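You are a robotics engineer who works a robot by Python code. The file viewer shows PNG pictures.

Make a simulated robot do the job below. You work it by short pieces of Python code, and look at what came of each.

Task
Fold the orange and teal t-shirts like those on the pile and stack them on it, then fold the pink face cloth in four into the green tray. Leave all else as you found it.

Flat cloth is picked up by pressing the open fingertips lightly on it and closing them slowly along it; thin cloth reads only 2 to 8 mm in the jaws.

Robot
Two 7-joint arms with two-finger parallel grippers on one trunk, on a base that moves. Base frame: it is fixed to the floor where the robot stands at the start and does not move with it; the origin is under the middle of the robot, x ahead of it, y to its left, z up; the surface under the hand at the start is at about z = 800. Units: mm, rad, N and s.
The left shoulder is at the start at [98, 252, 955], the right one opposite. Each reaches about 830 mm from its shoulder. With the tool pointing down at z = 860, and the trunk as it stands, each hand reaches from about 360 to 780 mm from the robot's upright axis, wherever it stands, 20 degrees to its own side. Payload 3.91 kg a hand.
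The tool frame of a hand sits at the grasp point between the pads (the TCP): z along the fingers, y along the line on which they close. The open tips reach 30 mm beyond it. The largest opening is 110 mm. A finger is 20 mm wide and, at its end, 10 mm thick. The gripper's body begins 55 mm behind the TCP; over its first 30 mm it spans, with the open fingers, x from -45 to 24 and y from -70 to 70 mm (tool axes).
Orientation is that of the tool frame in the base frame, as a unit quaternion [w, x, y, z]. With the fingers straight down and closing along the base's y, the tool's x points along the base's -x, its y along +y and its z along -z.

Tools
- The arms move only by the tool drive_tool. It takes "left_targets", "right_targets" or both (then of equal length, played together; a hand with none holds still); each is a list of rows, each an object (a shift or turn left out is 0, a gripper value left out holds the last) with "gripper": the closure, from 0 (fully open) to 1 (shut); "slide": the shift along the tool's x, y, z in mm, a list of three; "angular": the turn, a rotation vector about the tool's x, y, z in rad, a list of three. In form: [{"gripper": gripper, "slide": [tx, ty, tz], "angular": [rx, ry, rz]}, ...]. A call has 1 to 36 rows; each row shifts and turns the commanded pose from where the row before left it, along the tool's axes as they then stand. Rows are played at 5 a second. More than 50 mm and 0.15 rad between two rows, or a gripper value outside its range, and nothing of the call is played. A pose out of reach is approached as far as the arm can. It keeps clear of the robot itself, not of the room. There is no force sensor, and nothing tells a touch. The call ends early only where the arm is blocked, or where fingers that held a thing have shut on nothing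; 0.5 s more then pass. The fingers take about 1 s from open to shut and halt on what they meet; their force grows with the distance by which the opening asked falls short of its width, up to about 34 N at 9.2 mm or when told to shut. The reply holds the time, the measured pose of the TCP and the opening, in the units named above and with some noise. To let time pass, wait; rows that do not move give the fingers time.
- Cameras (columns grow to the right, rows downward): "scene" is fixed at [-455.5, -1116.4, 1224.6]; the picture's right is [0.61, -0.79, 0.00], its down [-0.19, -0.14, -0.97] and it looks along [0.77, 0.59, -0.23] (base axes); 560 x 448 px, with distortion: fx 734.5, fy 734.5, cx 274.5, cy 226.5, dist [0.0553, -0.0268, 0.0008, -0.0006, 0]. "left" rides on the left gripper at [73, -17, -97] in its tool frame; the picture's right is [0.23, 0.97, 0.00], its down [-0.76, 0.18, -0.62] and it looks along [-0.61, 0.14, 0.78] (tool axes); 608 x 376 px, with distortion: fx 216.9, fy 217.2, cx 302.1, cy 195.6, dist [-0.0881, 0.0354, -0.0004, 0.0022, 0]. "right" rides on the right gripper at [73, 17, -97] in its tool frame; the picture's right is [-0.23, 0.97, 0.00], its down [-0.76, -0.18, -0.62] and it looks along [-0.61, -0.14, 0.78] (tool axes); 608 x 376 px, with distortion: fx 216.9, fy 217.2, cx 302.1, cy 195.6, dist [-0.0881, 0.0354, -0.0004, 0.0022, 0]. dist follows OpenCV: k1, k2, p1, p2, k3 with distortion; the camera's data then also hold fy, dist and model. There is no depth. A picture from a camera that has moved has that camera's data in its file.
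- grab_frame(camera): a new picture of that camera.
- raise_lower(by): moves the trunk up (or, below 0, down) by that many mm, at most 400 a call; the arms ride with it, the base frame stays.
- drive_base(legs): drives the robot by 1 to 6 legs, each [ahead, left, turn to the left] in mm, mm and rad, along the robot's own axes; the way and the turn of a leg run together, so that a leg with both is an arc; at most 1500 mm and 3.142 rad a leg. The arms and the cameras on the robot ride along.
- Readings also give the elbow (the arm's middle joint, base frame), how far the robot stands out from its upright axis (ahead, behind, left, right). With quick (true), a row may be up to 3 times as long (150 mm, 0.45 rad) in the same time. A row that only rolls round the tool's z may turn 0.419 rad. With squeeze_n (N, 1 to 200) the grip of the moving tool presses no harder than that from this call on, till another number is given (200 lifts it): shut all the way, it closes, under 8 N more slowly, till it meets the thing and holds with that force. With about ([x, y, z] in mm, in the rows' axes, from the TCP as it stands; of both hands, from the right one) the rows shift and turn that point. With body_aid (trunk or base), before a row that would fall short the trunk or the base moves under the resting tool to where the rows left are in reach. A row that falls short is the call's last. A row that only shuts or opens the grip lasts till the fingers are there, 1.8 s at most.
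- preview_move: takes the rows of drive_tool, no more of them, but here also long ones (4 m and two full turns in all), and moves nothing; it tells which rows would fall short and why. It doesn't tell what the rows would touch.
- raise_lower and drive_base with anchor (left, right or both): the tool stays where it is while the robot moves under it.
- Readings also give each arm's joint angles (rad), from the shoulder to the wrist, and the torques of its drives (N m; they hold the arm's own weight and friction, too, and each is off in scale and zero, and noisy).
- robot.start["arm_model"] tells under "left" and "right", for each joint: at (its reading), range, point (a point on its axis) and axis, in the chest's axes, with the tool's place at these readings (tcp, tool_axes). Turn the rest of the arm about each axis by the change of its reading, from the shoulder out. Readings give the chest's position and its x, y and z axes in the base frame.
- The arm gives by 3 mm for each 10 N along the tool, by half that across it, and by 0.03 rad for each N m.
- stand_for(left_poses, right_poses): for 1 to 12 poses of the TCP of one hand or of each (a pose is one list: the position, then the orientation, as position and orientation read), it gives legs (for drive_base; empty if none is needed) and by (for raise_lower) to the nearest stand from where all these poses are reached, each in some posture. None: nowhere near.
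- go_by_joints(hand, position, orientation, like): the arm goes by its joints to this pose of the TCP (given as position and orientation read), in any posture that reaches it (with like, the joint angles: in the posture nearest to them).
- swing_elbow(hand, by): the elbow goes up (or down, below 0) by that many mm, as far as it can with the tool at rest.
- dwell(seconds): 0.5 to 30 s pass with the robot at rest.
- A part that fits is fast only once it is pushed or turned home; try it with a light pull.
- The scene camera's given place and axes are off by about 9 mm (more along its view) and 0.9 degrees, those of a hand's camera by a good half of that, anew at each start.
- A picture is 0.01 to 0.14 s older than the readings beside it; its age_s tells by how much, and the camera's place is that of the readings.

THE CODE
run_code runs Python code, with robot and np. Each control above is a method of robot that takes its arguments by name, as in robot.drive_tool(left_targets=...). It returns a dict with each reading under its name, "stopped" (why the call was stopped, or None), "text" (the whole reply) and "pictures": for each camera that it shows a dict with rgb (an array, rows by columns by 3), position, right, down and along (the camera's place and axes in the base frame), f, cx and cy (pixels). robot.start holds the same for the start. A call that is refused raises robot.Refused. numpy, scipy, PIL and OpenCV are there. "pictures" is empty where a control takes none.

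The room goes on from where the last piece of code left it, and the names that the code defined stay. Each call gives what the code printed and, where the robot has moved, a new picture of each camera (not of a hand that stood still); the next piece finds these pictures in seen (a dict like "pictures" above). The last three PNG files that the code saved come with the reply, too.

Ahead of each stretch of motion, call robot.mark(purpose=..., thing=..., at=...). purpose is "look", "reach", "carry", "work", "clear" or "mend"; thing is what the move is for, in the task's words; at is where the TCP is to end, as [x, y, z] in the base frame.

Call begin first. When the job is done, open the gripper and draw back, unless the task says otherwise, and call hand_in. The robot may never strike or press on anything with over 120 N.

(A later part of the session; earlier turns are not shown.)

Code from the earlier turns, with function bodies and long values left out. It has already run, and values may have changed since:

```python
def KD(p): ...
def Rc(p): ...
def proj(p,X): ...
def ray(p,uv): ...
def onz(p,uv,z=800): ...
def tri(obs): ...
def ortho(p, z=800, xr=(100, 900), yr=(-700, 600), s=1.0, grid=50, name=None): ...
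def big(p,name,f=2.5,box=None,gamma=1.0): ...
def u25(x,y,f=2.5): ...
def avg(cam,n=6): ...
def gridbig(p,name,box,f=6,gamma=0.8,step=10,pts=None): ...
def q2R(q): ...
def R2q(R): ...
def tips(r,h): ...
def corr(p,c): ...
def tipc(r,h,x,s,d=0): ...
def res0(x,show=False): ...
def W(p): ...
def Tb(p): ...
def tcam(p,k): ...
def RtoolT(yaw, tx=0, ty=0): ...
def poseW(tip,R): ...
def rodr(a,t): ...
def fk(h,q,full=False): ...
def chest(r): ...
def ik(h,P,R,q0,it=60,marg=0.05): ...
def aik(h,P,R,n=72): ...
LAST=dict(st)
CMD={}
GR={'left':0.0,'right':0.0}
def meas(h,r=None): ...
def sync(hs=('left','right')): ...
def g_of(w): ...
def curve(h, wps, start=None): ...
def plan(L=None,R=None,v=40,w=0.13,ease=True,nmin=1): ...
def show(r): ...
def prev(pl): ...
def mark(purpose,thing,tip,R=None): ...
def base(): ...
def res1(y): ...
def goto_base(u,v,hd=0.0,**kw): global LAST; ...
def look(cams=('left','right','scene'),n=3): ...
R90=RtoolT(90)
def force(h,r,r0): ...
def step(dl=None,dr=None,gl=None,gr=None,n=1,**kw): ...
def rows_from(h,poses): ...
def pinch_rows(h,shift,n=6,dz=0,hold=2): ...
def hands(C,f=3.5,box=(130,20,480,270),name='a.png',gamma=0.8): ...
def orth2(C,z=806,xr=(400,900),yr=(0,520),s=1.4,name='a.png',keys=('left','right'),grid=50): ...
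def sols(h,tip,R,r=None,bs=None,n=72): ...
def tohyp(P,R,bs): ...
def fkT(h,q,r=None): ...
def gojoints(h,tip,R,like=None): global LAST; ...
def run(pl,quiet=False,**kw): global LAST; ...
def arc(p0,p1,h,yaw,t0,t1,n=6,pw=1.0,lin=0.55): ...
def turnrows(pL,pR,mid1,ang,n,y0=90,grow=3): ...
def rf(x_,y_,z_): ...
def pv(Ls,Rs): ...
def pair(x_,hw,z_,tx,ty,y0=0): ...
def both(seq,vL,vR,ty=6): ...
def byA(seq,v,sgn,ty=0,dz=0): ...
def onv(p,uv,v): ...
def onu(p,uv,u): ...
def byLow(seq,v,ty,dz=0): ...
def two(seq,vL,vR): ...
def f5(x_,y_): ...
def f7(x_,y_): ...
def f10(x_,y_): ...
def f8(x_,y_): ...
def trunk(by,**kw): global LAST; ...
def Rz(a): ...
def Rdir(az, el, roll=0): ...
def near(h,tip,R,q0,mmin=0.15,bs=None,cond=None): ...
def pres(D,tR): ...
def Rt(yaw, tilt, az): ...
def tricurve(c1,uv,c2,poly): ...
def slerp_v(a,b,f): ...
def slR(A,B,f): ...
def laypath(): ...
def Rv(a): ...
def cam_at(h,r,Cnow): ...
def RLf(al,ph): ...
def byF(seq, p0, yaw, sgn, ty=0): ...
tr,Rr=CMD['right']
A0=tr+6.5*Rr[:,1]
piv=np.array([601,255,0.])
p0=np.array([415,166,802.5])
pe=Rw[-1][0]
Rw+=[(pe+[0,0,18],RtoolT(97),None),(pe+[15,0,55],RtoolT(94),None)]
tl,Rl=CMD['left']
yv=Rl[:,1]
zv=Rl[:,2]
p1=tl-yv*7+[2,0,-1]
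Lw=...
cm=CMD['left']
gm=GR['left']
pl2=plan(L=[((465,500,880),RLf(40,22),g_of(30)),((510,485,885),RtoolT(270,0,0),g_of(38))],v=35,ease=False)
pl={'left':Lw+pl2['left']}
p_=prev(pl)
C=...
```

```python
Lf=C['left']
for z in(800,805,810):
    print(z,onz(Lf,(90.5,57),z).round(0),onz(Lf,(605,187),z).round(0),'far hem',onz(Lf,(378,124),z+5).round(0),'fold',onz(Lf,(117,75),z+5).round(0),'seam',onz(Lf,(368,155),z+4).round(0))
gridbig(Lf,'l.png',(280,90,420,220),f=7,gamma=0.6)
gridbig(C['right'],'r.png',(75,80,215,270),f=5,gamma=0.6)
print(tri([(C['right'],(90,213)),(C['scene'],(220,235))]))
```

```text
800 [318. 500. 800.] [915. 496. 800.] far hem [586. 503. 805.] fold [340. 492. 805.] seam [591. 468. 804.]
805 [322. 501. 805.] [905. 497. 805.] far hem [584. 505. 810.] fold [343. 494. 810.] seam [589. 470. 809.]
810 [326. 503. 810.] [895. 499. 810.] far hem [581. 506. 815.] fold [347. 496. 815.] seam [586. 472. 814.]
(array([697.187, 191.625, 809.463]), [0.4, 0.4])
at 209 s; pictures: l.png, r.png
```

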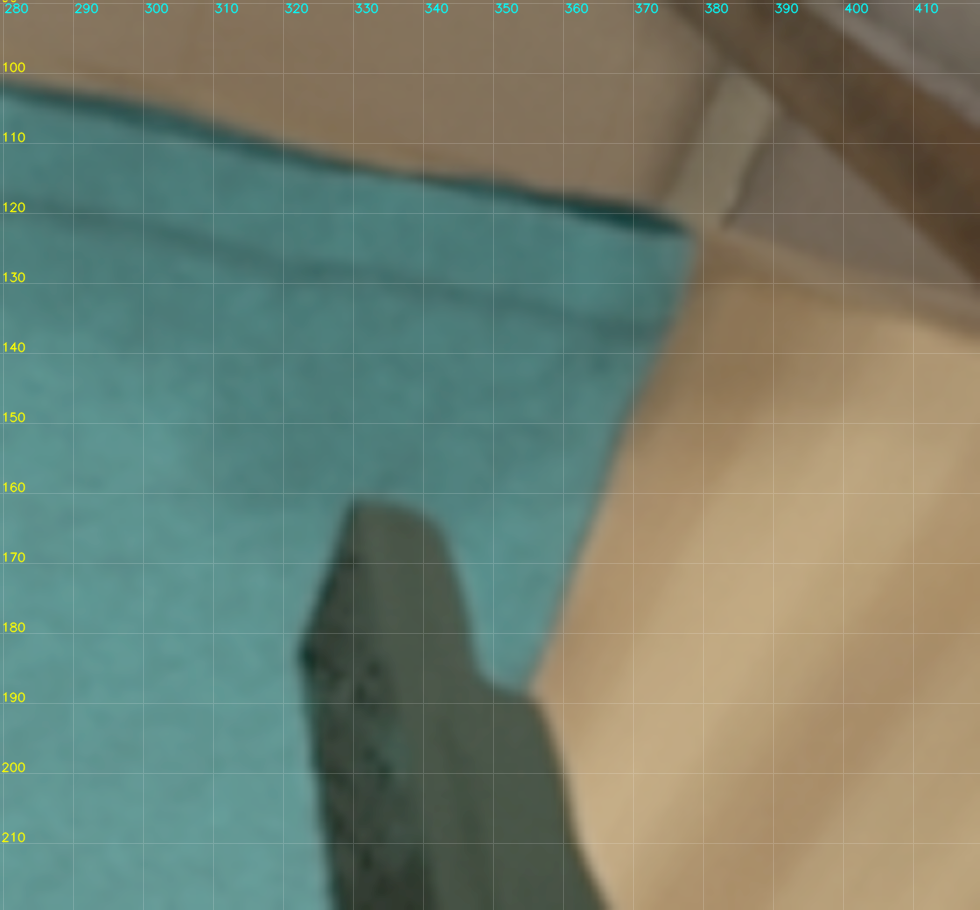

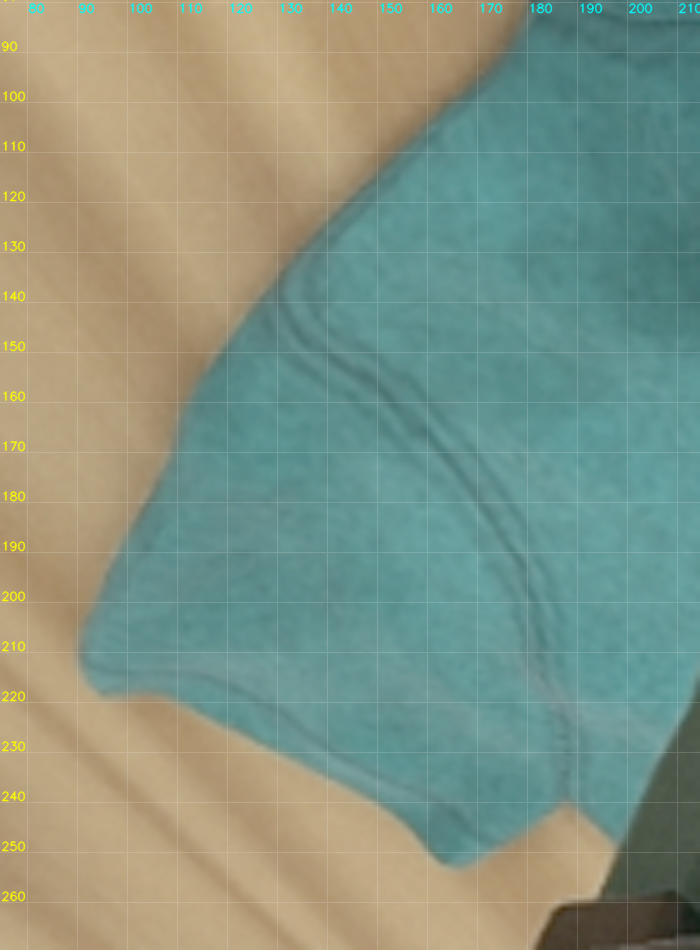

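```python
RLp=RtoolT(273);RRp=RtoolT(93.6)
pLp=np.array([561,481,801.4]);pRp=np.array([660,196,799.3])
pl=plan(L=[((545,483,860),RLp,g_of(38)),(pLp+[0,0,22],RLp,None)],R=[((620,186,858),RRp,g_of(40)),(pRp+[0,0,24],RRp,None)],v=40)
p_=prev(pl)
if 'every row' in p_['text']:
    mark('reach','far side of the teal t-shirt',pRp,RRp)
    run(pl)
    C=look(n=5)
    P={}
    for h,p,w in(('left',pLp,38),('right',pRp,40)):
        R_=CMD[h][1];P[h]=proj(C[h],np.array([[p[0],p[1],805]+R_@np.array([sx,sy,0]) for sx in(10,-10) for sy in(-w/2-10,-w/2,w/2,w/2+10)]))
    gridbig(C['left'],'l.png',(200,70,420,240),f=5,gamma=0.6,pts=P['left'])
    gridbig(C['right'],'r.png',(190,70,410,240),f=5,gamma=0.6,pts=P['right'])
```

```text
preview: every row is in reach
t=211.3 stopped=None
 left: tip [560.8 481.2 822.4] err [-0.2  0.2 -1. ] ang 0.006 w 38.5 q [ 2.4   0.65 -1.56  1.62 -1.43  1.68  2.6 ] tq [19.4 -0.4  7.8 -2.2 -0.2  0.   0. ]
 right: tip [659.4 196.4 822.2] err [-0.6  0.4 -1.1] ang 0.007 w 40.3 q [ 2.35  0.17 -1.5   0.92  1.6  -1.71 -0.88] tq [21.1  1.5  5.5  0.   0.  -0.   0.2]
at 211 s; pictures: scene, right, left, l.png, r.png
```

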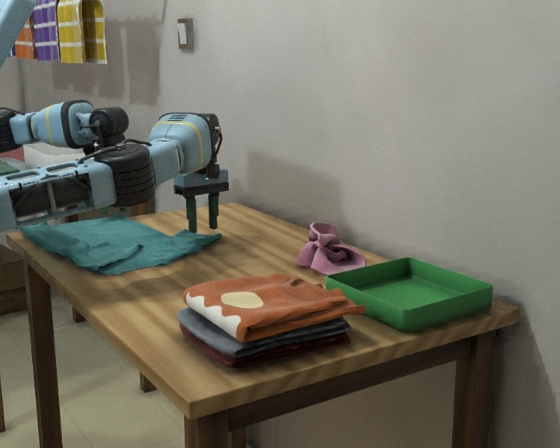

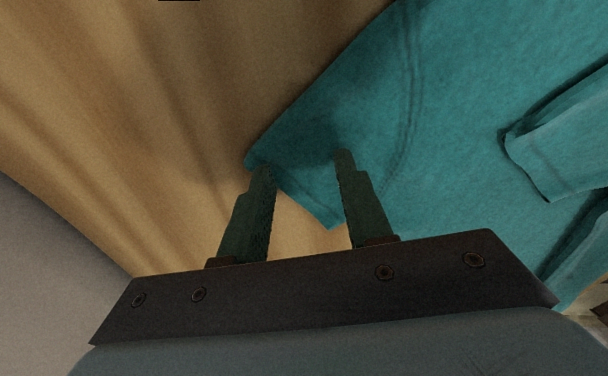

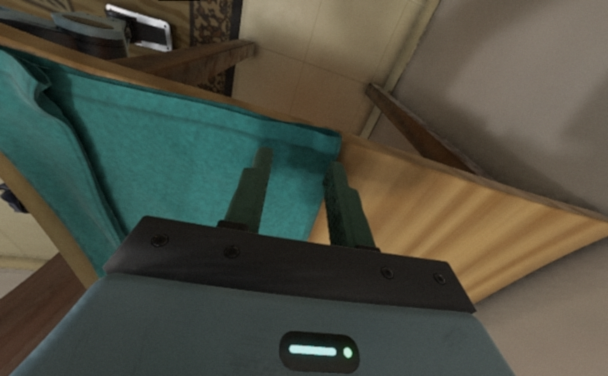

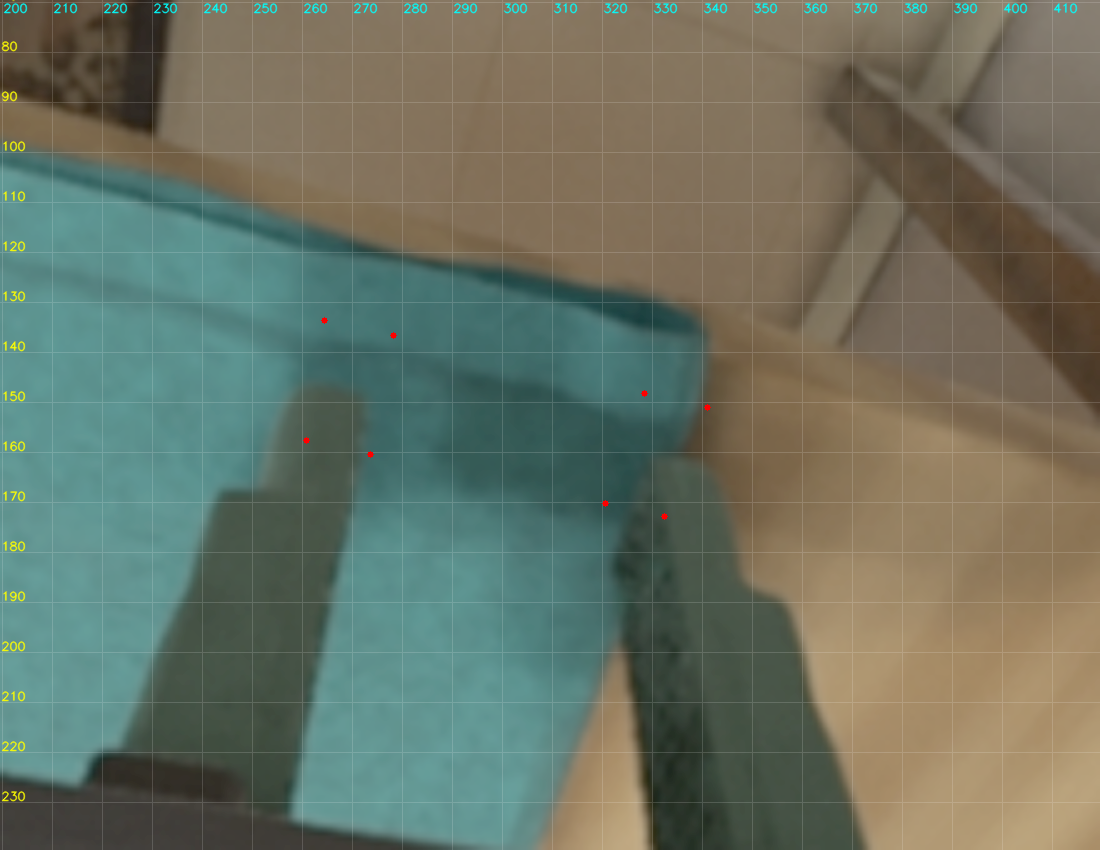

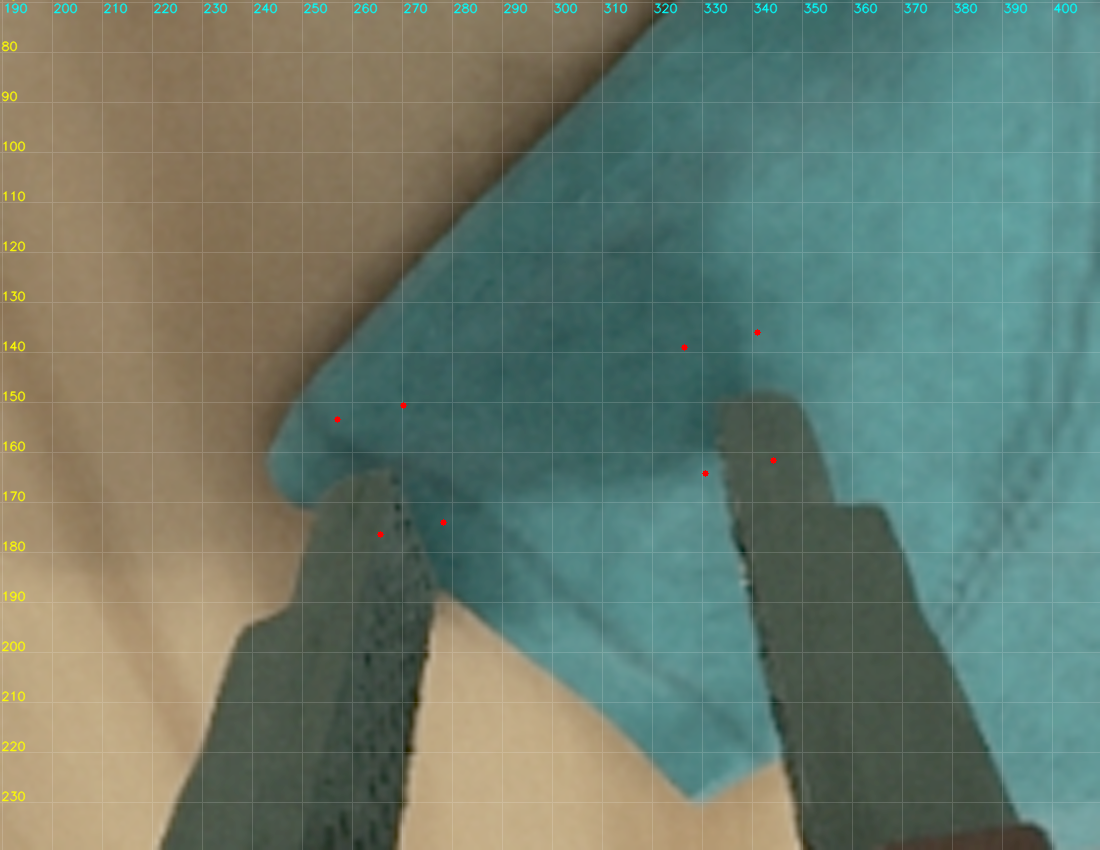

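```python
eL=RLp[:,1];eR=-RRp[:,1]   # both point outward (+u)
def pinch_list(p,R_,w0,shift,n=6,pre=(12,4)):
    out=[(p+[0,0,d],R_,None) for d in pre]+[(p,R_,None)]
    for i in range(n):
        f=(i+1)/n;out.append((p+np.array(shift,float)*f,R_,g_of(w0*(1-f))))
    return out+[out[-1]]*2
pl={'left':pinch_list(pLp,RLp,38.5,-18*eL),'right':pinch_list(pRp,RRp,40.3,-18.5*eR)}
r0=LAST
run(pl)
C=look(n=4);hands(C,f=3,box=(200,70,420,240),name='a.png',gamma=0.6)
```

```text
t=213.6 stopped=None
 left: tip [544.  480.5 804.1] err [1.  0.5 2.7] ang 0.008 w 3.2 q [ 2.37  0.68 -1.57  1.7  -1.46  1.64  2.66] tq [14.9 -0.8  5.  -1.7  0.3  0.4  0. ]
 right: tip [641.1 195.5 800.7] err [-0.4  0.7  1.4] ang 0.004 w 3.2 q [ 2.31  0.24 -1.52  1.08  1.6  -1.67 -0.78] tq [17.5  1.   5.3  0.5  0.3 -0.4  0.2]
at 214 s; pictures: scene, right, left, a.png
```

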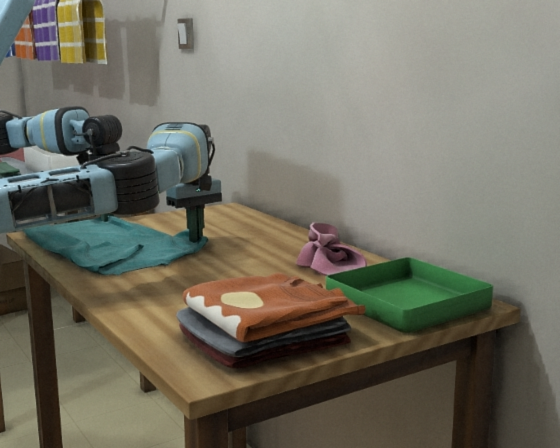

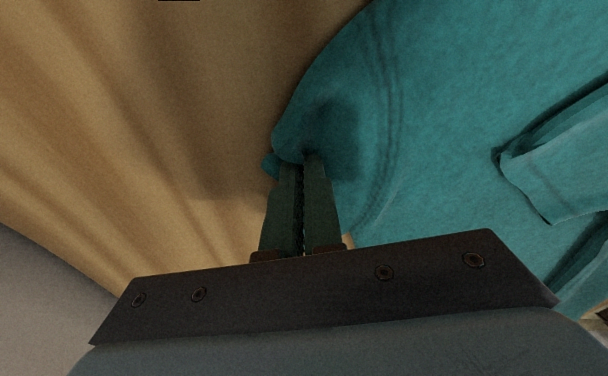

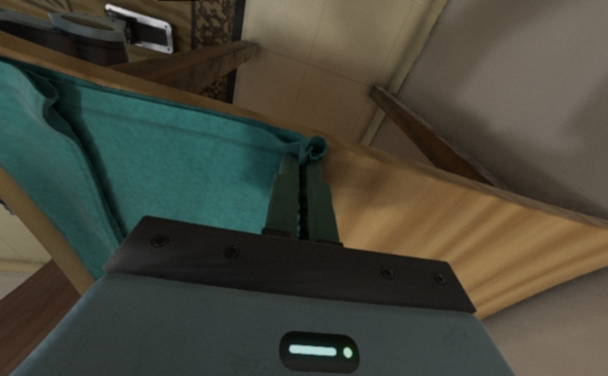

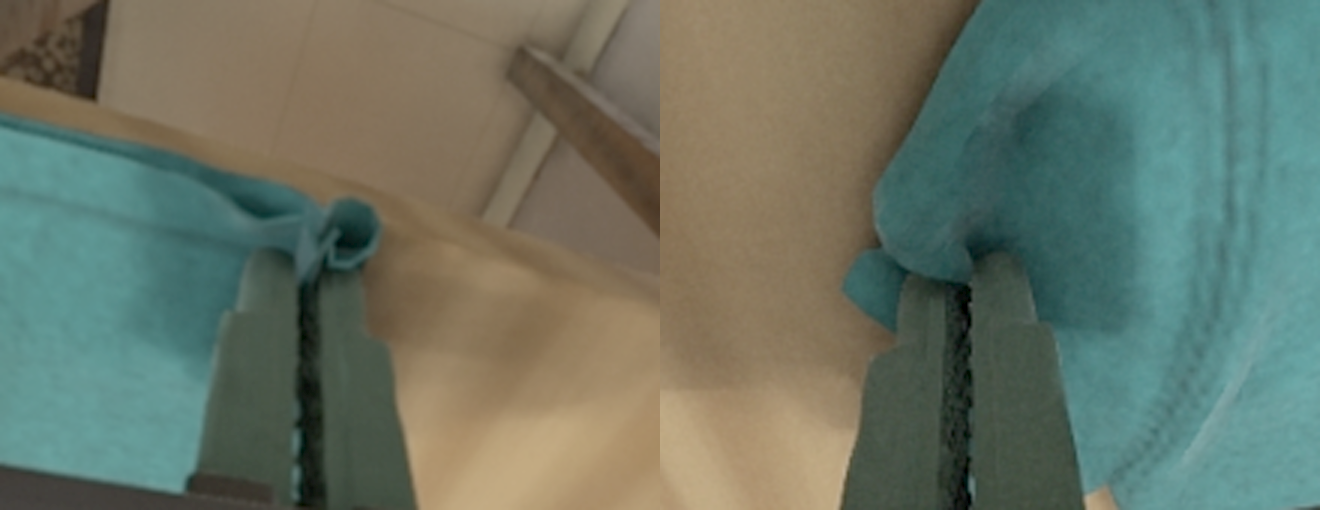

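```python
Lw=arc(CMD['left'][0],(490,477,815),23,273,0,-28)
Rw=arc(CMD['right'][0],(439,182,820),82,93.6,0,30)
for a,b in zip(Lw,Rw): print(a[0].round(0),b[0].round(0))
pl=plan(L=Lw,R=Rw,v=24,w=0.11);print(len(pl['left']))
p_=prev(pl)
if 'every row' in p_['text']:
    mark('work','teal t-shirt',Rw[-1][0],Rw[-1][1])
    run(pl)
    C=look(n=6)
    orth2(C,z=808,xr=(300,640),yr=(40,540),s=1.3,name='a.png')
    hands(C,f=2,box=(100,0,500,260),name='h.png',gamma=0.6)
    gridbig(C['scene'],'s.png',(10,160,250,290),f=5,gamma=0.55)
```

```text
[537. 480. 815.] [617. 193. 843.]
[527. 479. 825.] [582. 191. 876.]
[517. 479. 831.] [540. 188. 892.]
[506. 478. 831.] [499. 186. 885.]
[496. 477. 825.] [464. 184. 858.]
[490. 477. 815.] [439. 182. 820.]
13
preview: every row is in reach
t=216.8 stopped=None
 left: tip [490.3 478.4 814.3] err [ 0.3  1.4 -0.7] ang 0.004 w 3.2 q [ 2.13  0.84 -1.28  2.32 -1.96  1.73  3.01] tq [15.   0.4  6.1 -2.1 -0.3  0.1  0. ]
 right: tip [438.5 182.3 819.3] err [-0.5  0.3 -0.7] ang 0.007 w 3.2 q [ 2.42  0.61 -1.55  2.41  1.26 -1.63  0.17] tq [12.4  0.7  6.2 -1.3 -0.2 -0.1  0.1]
at 217 s; pictures: scene, right, left, a.png, h.png, s.png
```

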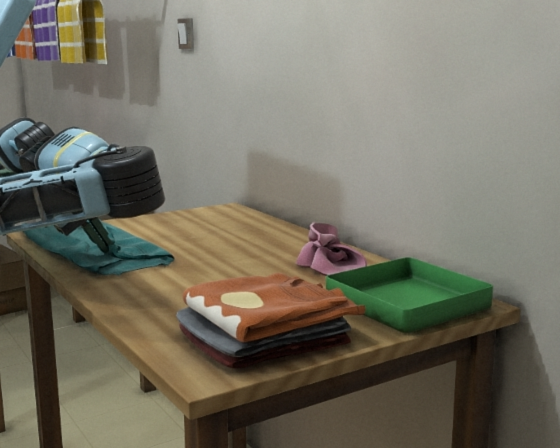

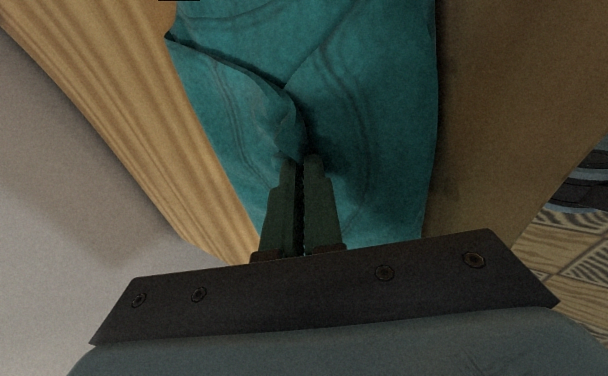

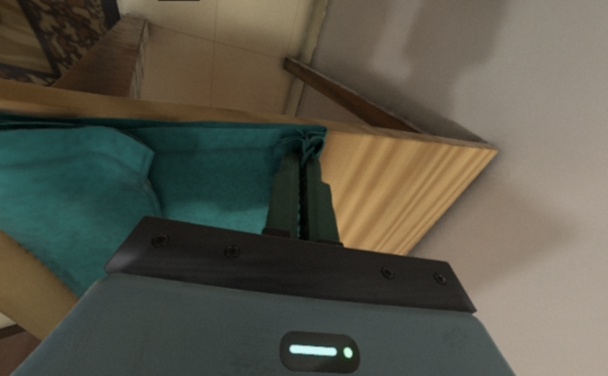

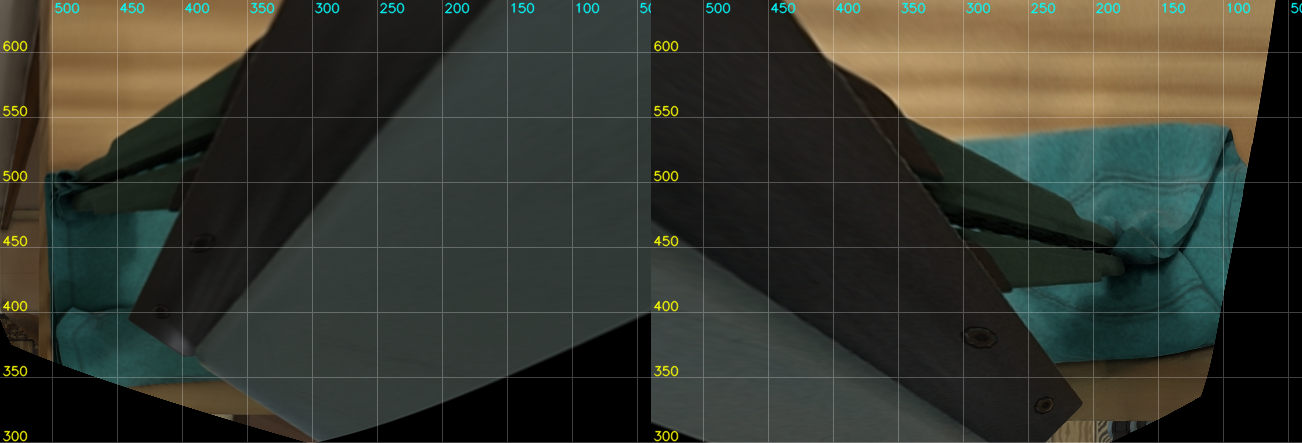

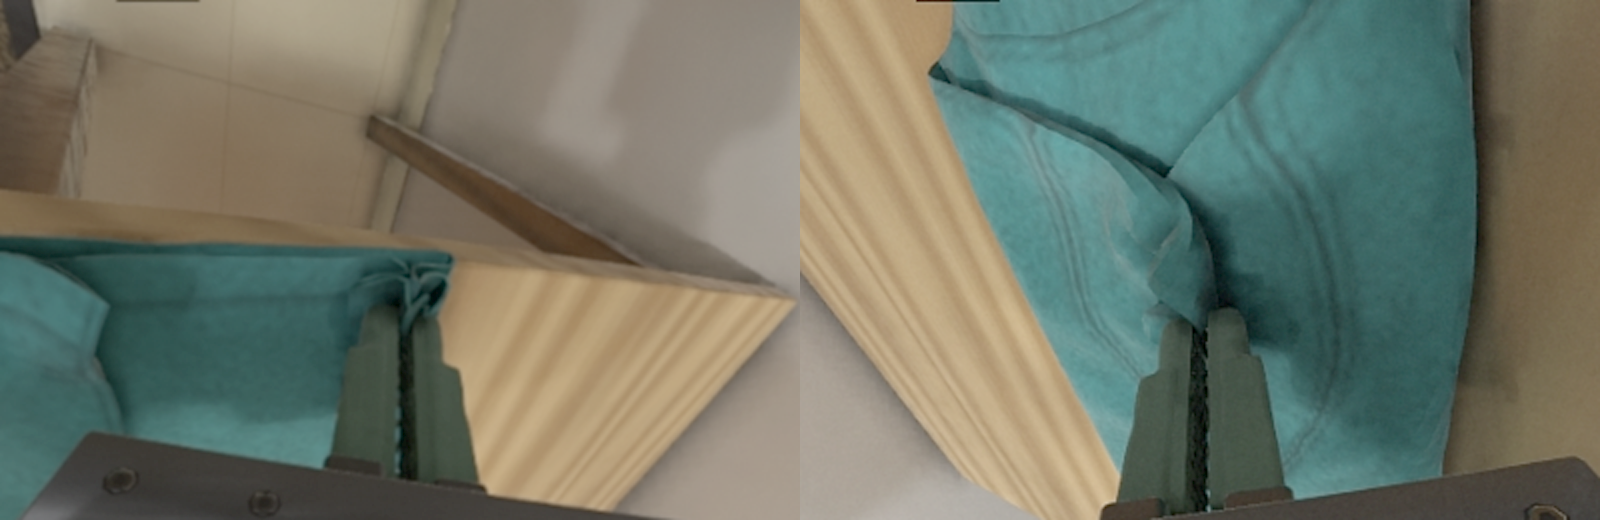

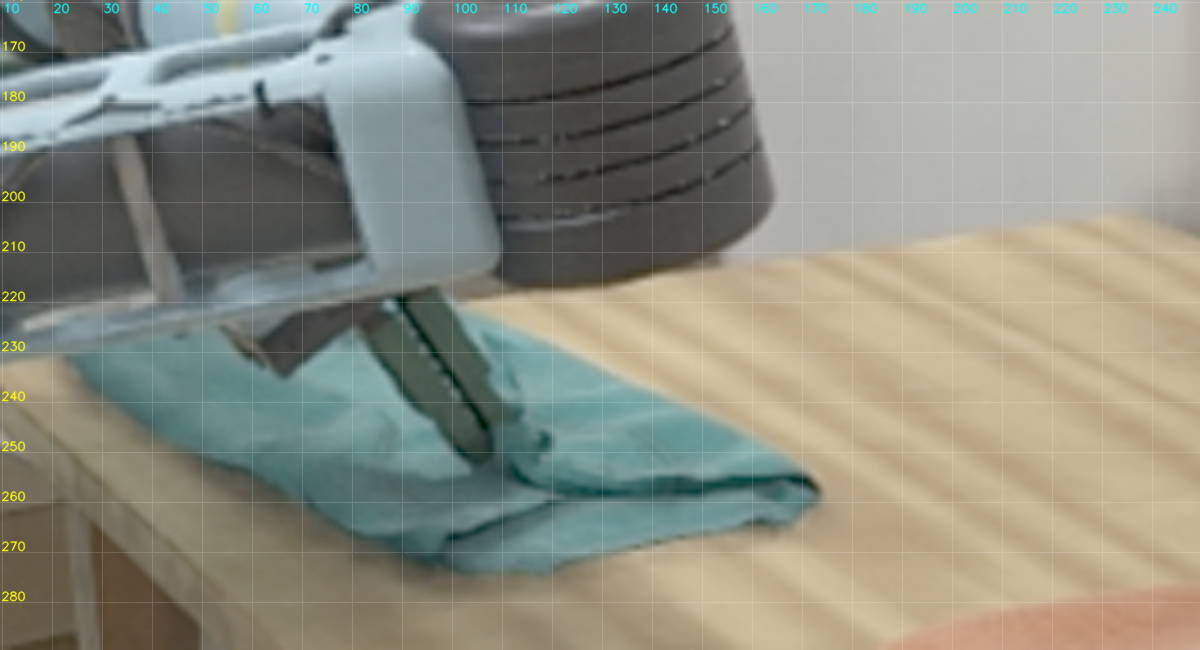

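```python
tl,Rl=CMD['left'];AL=tl+6.5*Rl[:,1];tr,Rr=CMD['right'];AR=tr-6.5*Rr[:,1];print(AL,AR)
sl=[(-1,816,14,-16),(-1,812.5,24,-2),(6,811,32,9),(22,811,36,12),(42,811,38,12),(58,812,38,12),(66,828,44,10)]
sr=[(-1,820,14,-17),(-1,816.5,24,-2),(7,814.5,32,9),(26,814.5,36,12),(48,814.5,38,12),(66,815,38,12),(74,832,44,10)]
Lw=[]
for e_,yw in zip(sl,(271,269,267,265,263,262,260)):
    s,z,w,t=e_;R_=RtoolT(yw,t);A=np.array([AL[0]-s,AL[1]+1-0.03*s,z]);Lw.append((A-(w/2+5)*R_[:,1],R_,g_of(w)))
Rw=byF([(-s,z,w,-t) for s,z,w,t in sr],AR,93.6,+1)
Lw+=[((425,450,880),RtoolT(258,0),g_of(60))];Rw+=[((410,165,885),RtoolT(100,-2),g_of(60))]
pl=plan(L=Lw,R=Rw,v=[12,12,14,16,16,16,25,40],w=0.13,ease=False);print(len(pl['right']))
p_=prev(pl)
if 'every row' in p_['text']:
    mark('work','teal t-shirt',Rw[-2][0],Rw[-2][1])
    run(pl)
    C=look(n=6)
    orth2(C,z=808,xr=(300,600),yr=(40,540),s=1.3,name='a.png')
    hands(C,f=2,box=(100,0,500,260),name='h.png',gamma=0.6)
    gridbig(C['scene'],'s.png',(10,160,250,290),f=5,gamma=0.55)
```

```text
[495.731 477.3   818.052] [444.618 182.353 823.25 ]
14
preview: every row is in reach
t=220.1 stopped=None
 left: tip [425.4 450.6 879.4] err [ 0.4  0.6 -0.6] ang 0.005 w 60.1 q [ 2.51  0.73 -1.44  2.08 -1.23  1.75  2.74] tq [15.2 -1.   6.5 -3.2 -0.2  0.  -0. ]
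 right: tip [409.5 165.  884.5] err [-0.5  0.  -0.5] ang 0.005 w 59.8 q [ 2.47  0.61 -1.36  2.05  1.94 -1.78 -0.24] tq [14.   0.   6.8 -2.   0.1 -0.2  0.1]
at 220 s; pictures: scene, right, left, a.png, h.png, s.png
```

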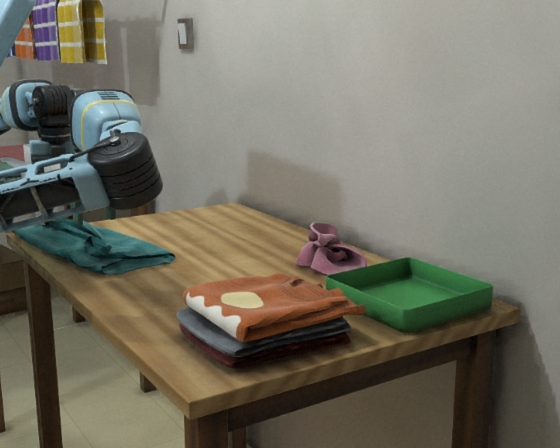

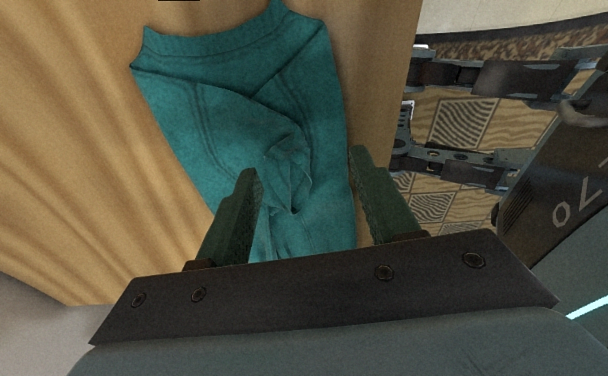

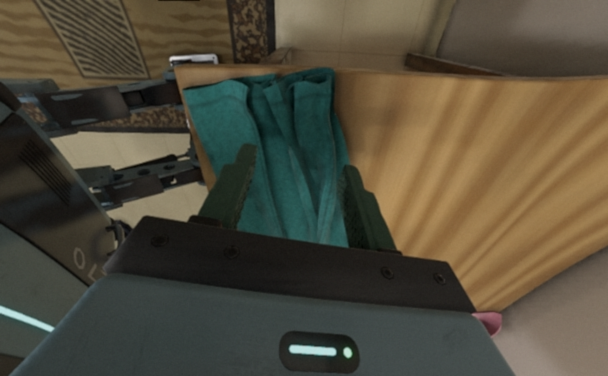

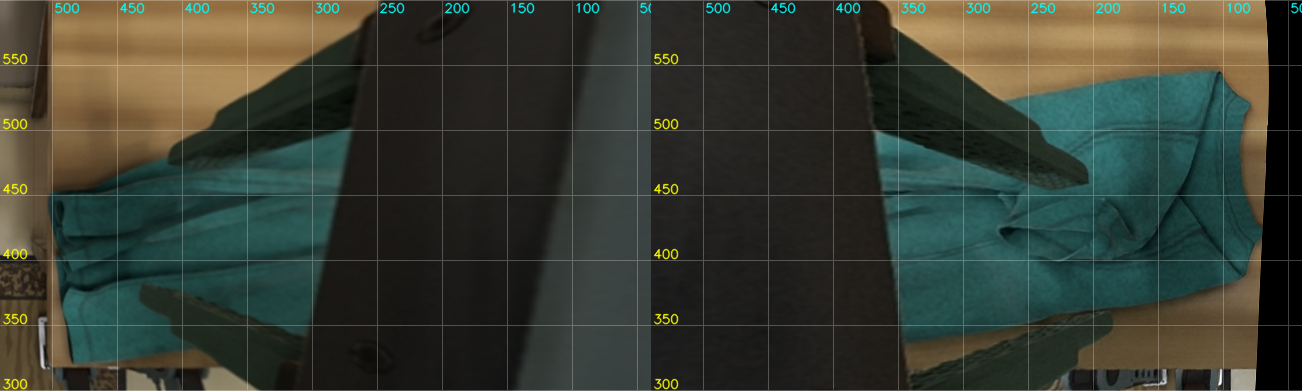

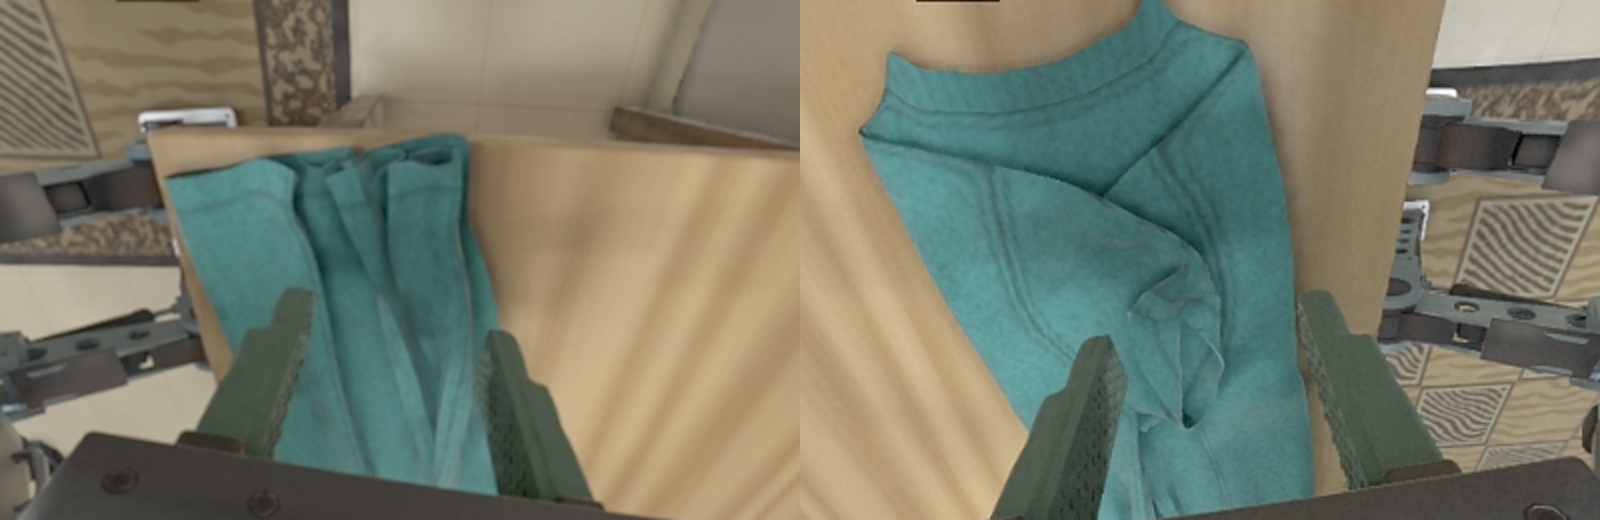

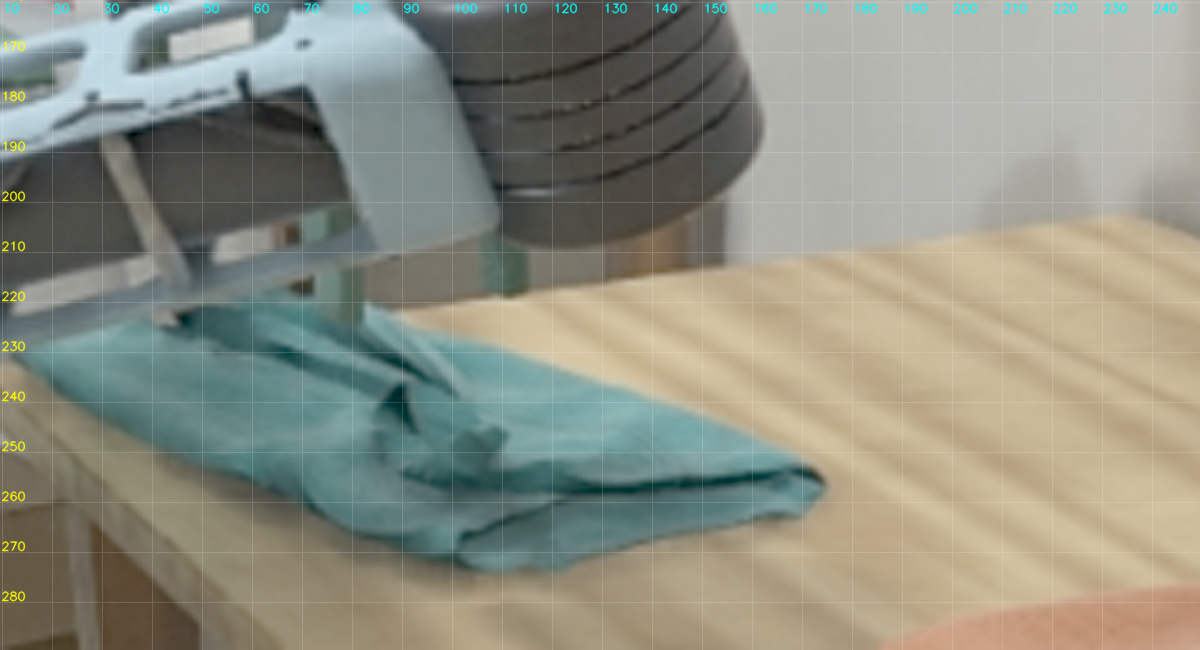

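```python
C=look(n=10);TH_=C
gridbig(C['left'],'l.png',(170,50,370,250),f=6,gamma=0.55)
gridbig(C['left'],'l2.png',(230,55,345,115),f=11,gamma=0.5)
gridbig(C['right'],'r.png',(220,80,370,260),f=6,gamma=0.55)
```

```text
at 220 s; pictures: l.png, l2.png, r.png
```

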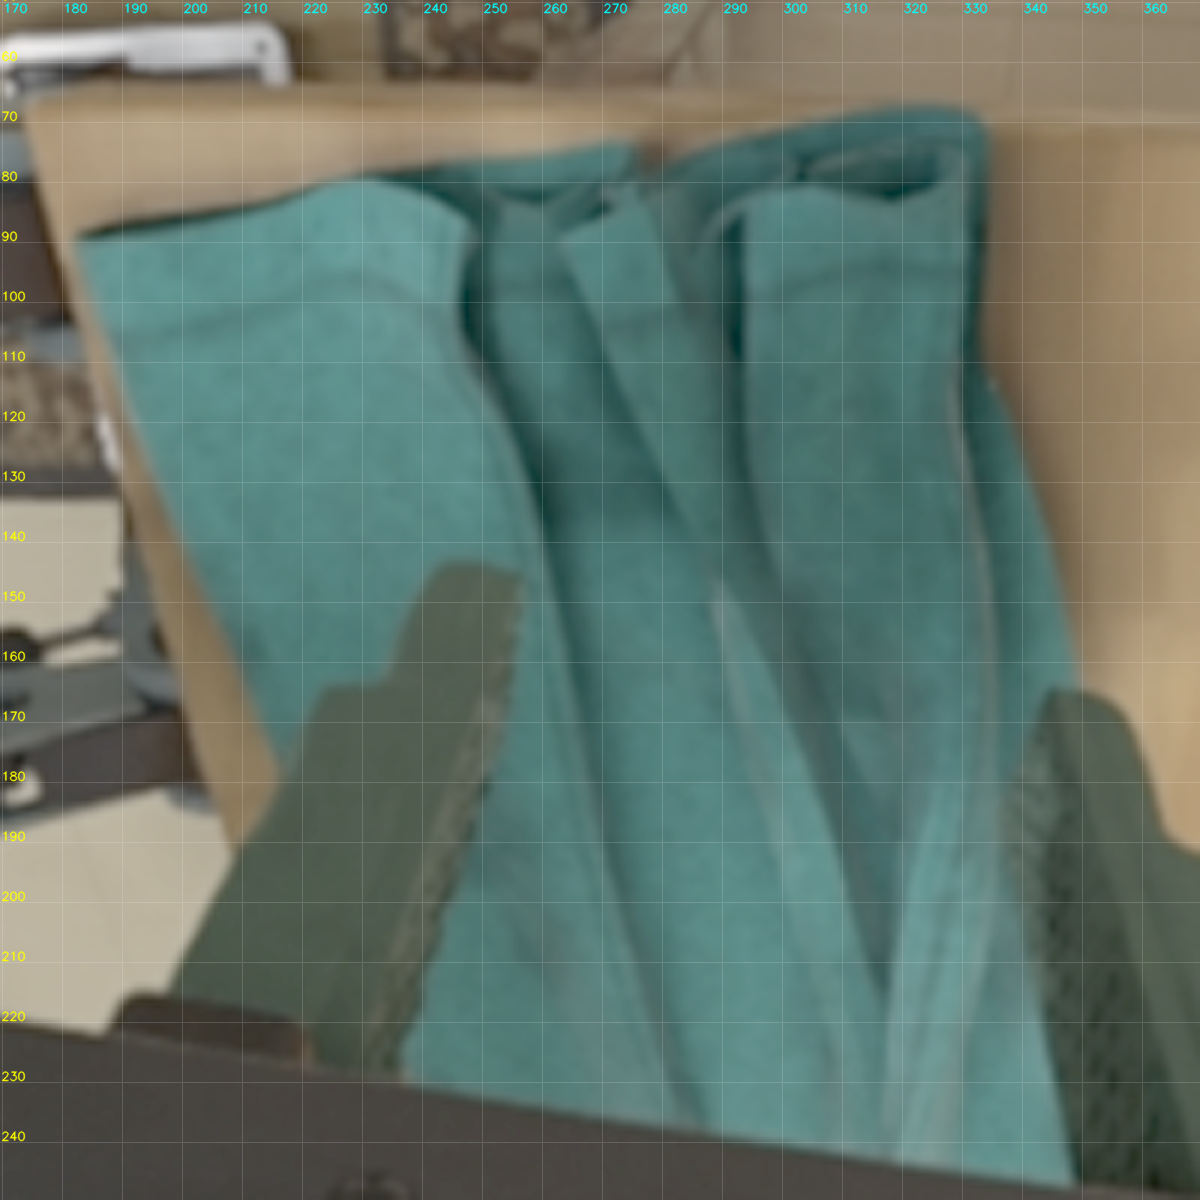

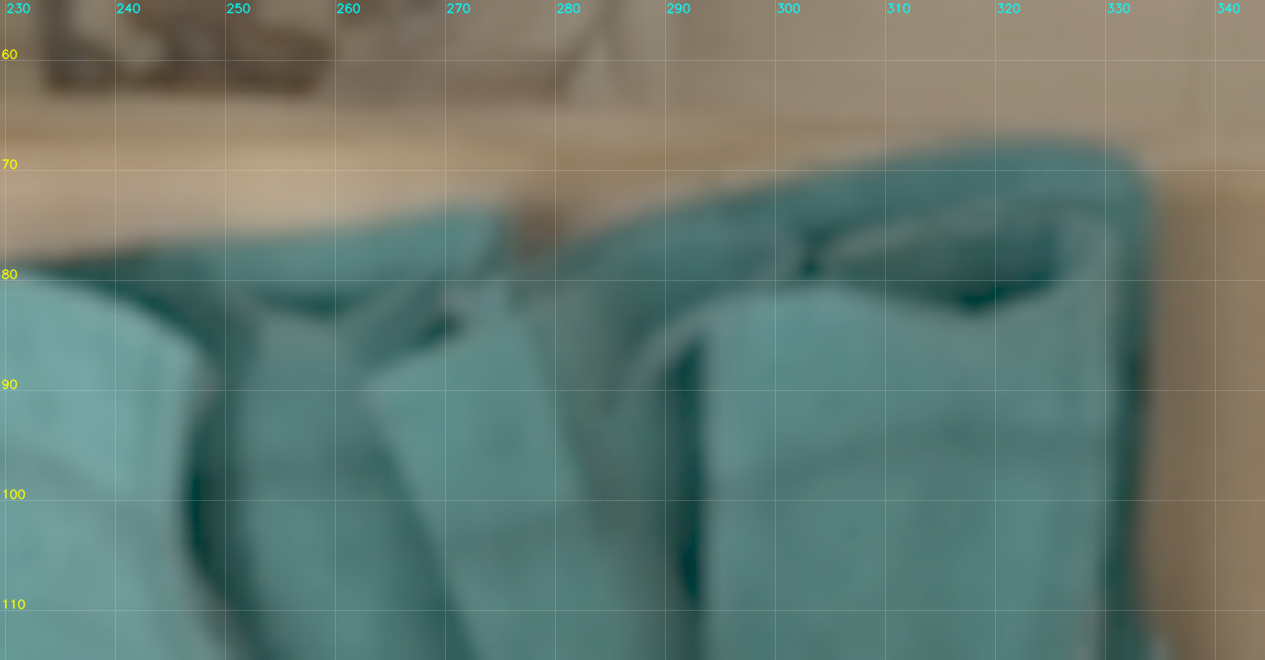

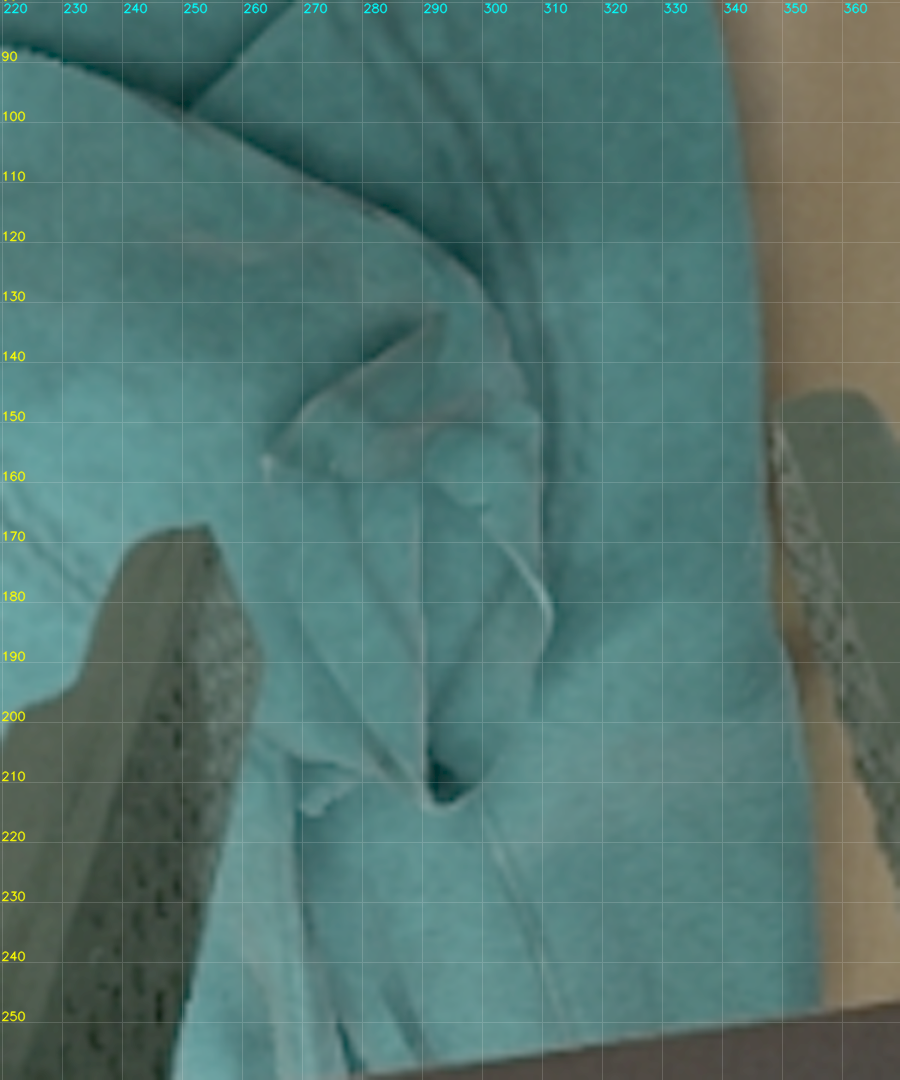

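```python
S,Rr_,Lf=C['scene'],C['right'],C['left']
print('sleeve tip',tri([(Rr_,(264,156)),(S,(110,247))]))
print('sleeve lower',tri([(Rr_,(293,213)),(S,(90,236))]))
print('sleeve near edge',tricurve(Rr_,(311,180),S,[(84,246),(87,252),(95,257)]),tricurve(Rr_,(309,150),S,[(84,246),(87,252),(95,257),(110,258)]))
for nm,uv,z in(('near fold',(183,89),806),('near flap edge',(247,90),814),('pleat',(265,89),820),('pleat foot',(275,74),802),('Z inner',(293,85),816),('Z seam',(331,80),818),('far fold',(334,72),806),('seam100',(331,115),816),('seam2',(335,170),816),('fold2',(349,160),806),('Zin2',(300,150),812),('Zin3',(318,215),812)):
    print(nm,onz(Lf,uv,z).round(0))
gridbig(S,'s.png',(70,215,150,270),f=14,gamma=0.5)
```

```text
sleeve tip (array([444.347, 184.342, 822.845]), [0.1, 0.1])
sleeve lower (array([422.967, 245.623, 835.345]), [1.9, 1.9])
sleeve near edge (array([400.9, 212.9, 824.9]), [0.2, 0.2], array([ 84., 246.])) (array([401.5, 184. , 816.6]), [0.0, 0.0], array([ 89.2, 253.4]))
near fold [321. 484. 806.]
near flap edge [380. 485. 814.]
pleat [396. 487. 820.]
pleat foot [403. 496. 802.]
Z inner [418. 490. 816.]
Z seam [449. 495. 818.]
far fold [453. 499. 806.]
seam100 [452. 466. 816.]
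seam2 [463. 409. 816.]
fold2 [479. 416. 806.]
Zin2 [426. 429. 812.]
Zin3 [451. 340. 812.]
at 220 s; pictures: s.png
```

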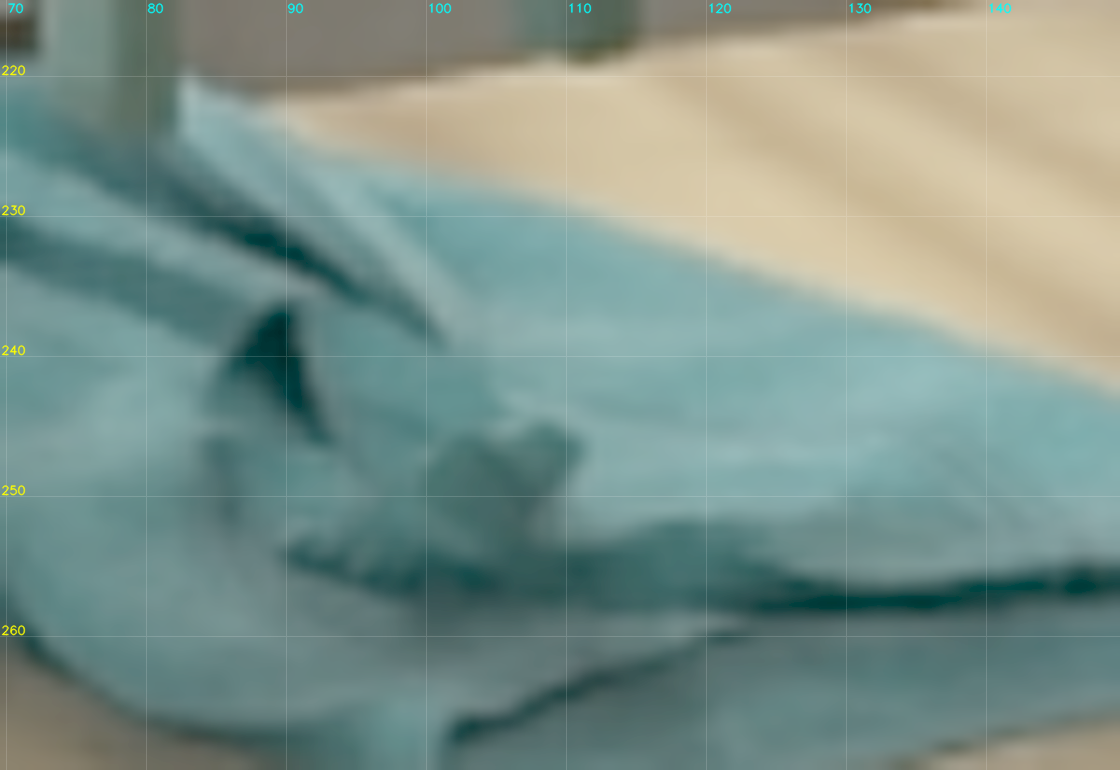

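```python
RLs=RtoolT(262)
zl=807.3
Lr=[((428,462,862),RtoolT(259),g_of(40)),((432,474,838),RtoolT(261),g_of(20)),((434,478,820),RLs,g_of(4)),((434,478,811),RLs,None),((434,478,zl),RLs,None)]
for f in(0.12,0.32,0.54,0.76,0.93,1.0): Lr.append(((434+58*f,478+3*f,zl),RLs,None))
Lr+=[((492,481,zl+14),RLs,None),((490,465,zl+42),RLs,None),((488,425,zl+62),RLs,None)]
Lr=[(np.array(a,float),b,c) for a,b,c in Lr]
def pinspread(w,z,dz=9.5,pu=506,pv=187,yaw=95):
    t=-np.degrees(np.arcsin(dz/(w+10)));return byF([(0,z,w,t)],(pu,pv),yaw,+1)[0]
Rr=[(np.array([440,174,872.]),RtoolT(98,-6),g_of(48)),(np.array([472,183,850.]),RtoolT(96,-10),g_of(38)),pinspread(30,825),pinspread(30,811),pinspread(30,804.8)]
for w in(40,54,68,82,96,104): Rr.append(pinspread(w,804.8))
e=Rr[-1]
Rr+=[(e[0]+[0,0,14],e[1],None),(e[0]+[0,-8,40],RtoolT(95,-2),g_of(98)),(e[0]+[2,-20,58],RtoolT(95,0),g_of(94))]
pl={'left':Lr,'right':Rr};print(len(Lr),len(Rr))
p_=prev(pl)
if 'every row' in p_['text']:
    mark('mend','teal t-shirt',(492,481,zl),RLs)
    run(pl)
    C=look(n=8)
    orth2(C,z=808,xr=(300,600),yr=(40,540),s=1.3,name='a.png')
    hands(C,f=2,box=(100,0,500,260),name='h.png',gamma=0.6)
    gridbig(C['scene'],'s.png',(10,190,200,290),f=7,gamma=0.55)
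```

```text
14 14
preview: every row is in reach
t=223.5 stopped=None
 left: tip [487.8 426.  868. ] err [-0.2  1.  -1.3] ang 0.006 w 3.2 q [ 2.47  0.6  -1.48  1.83 -1.32  1.74  2.69] tq [17.8 -0.6  7.8 -2.7 -0.1  0.   0. ]
 right: tip [450.4 162.4 866.1] err [-1.   0.3 -1.4] ang 0.003 w 94.0 q [ 2.48  0.61 -1.47  1.96  1.86 -1.71 -0.27] tq [14.6 -0.2  7.  -1.9  0.2 -0.2  0.2]
at 224 s; pictures: scene, right, left, a.png, h.png, s.png
```

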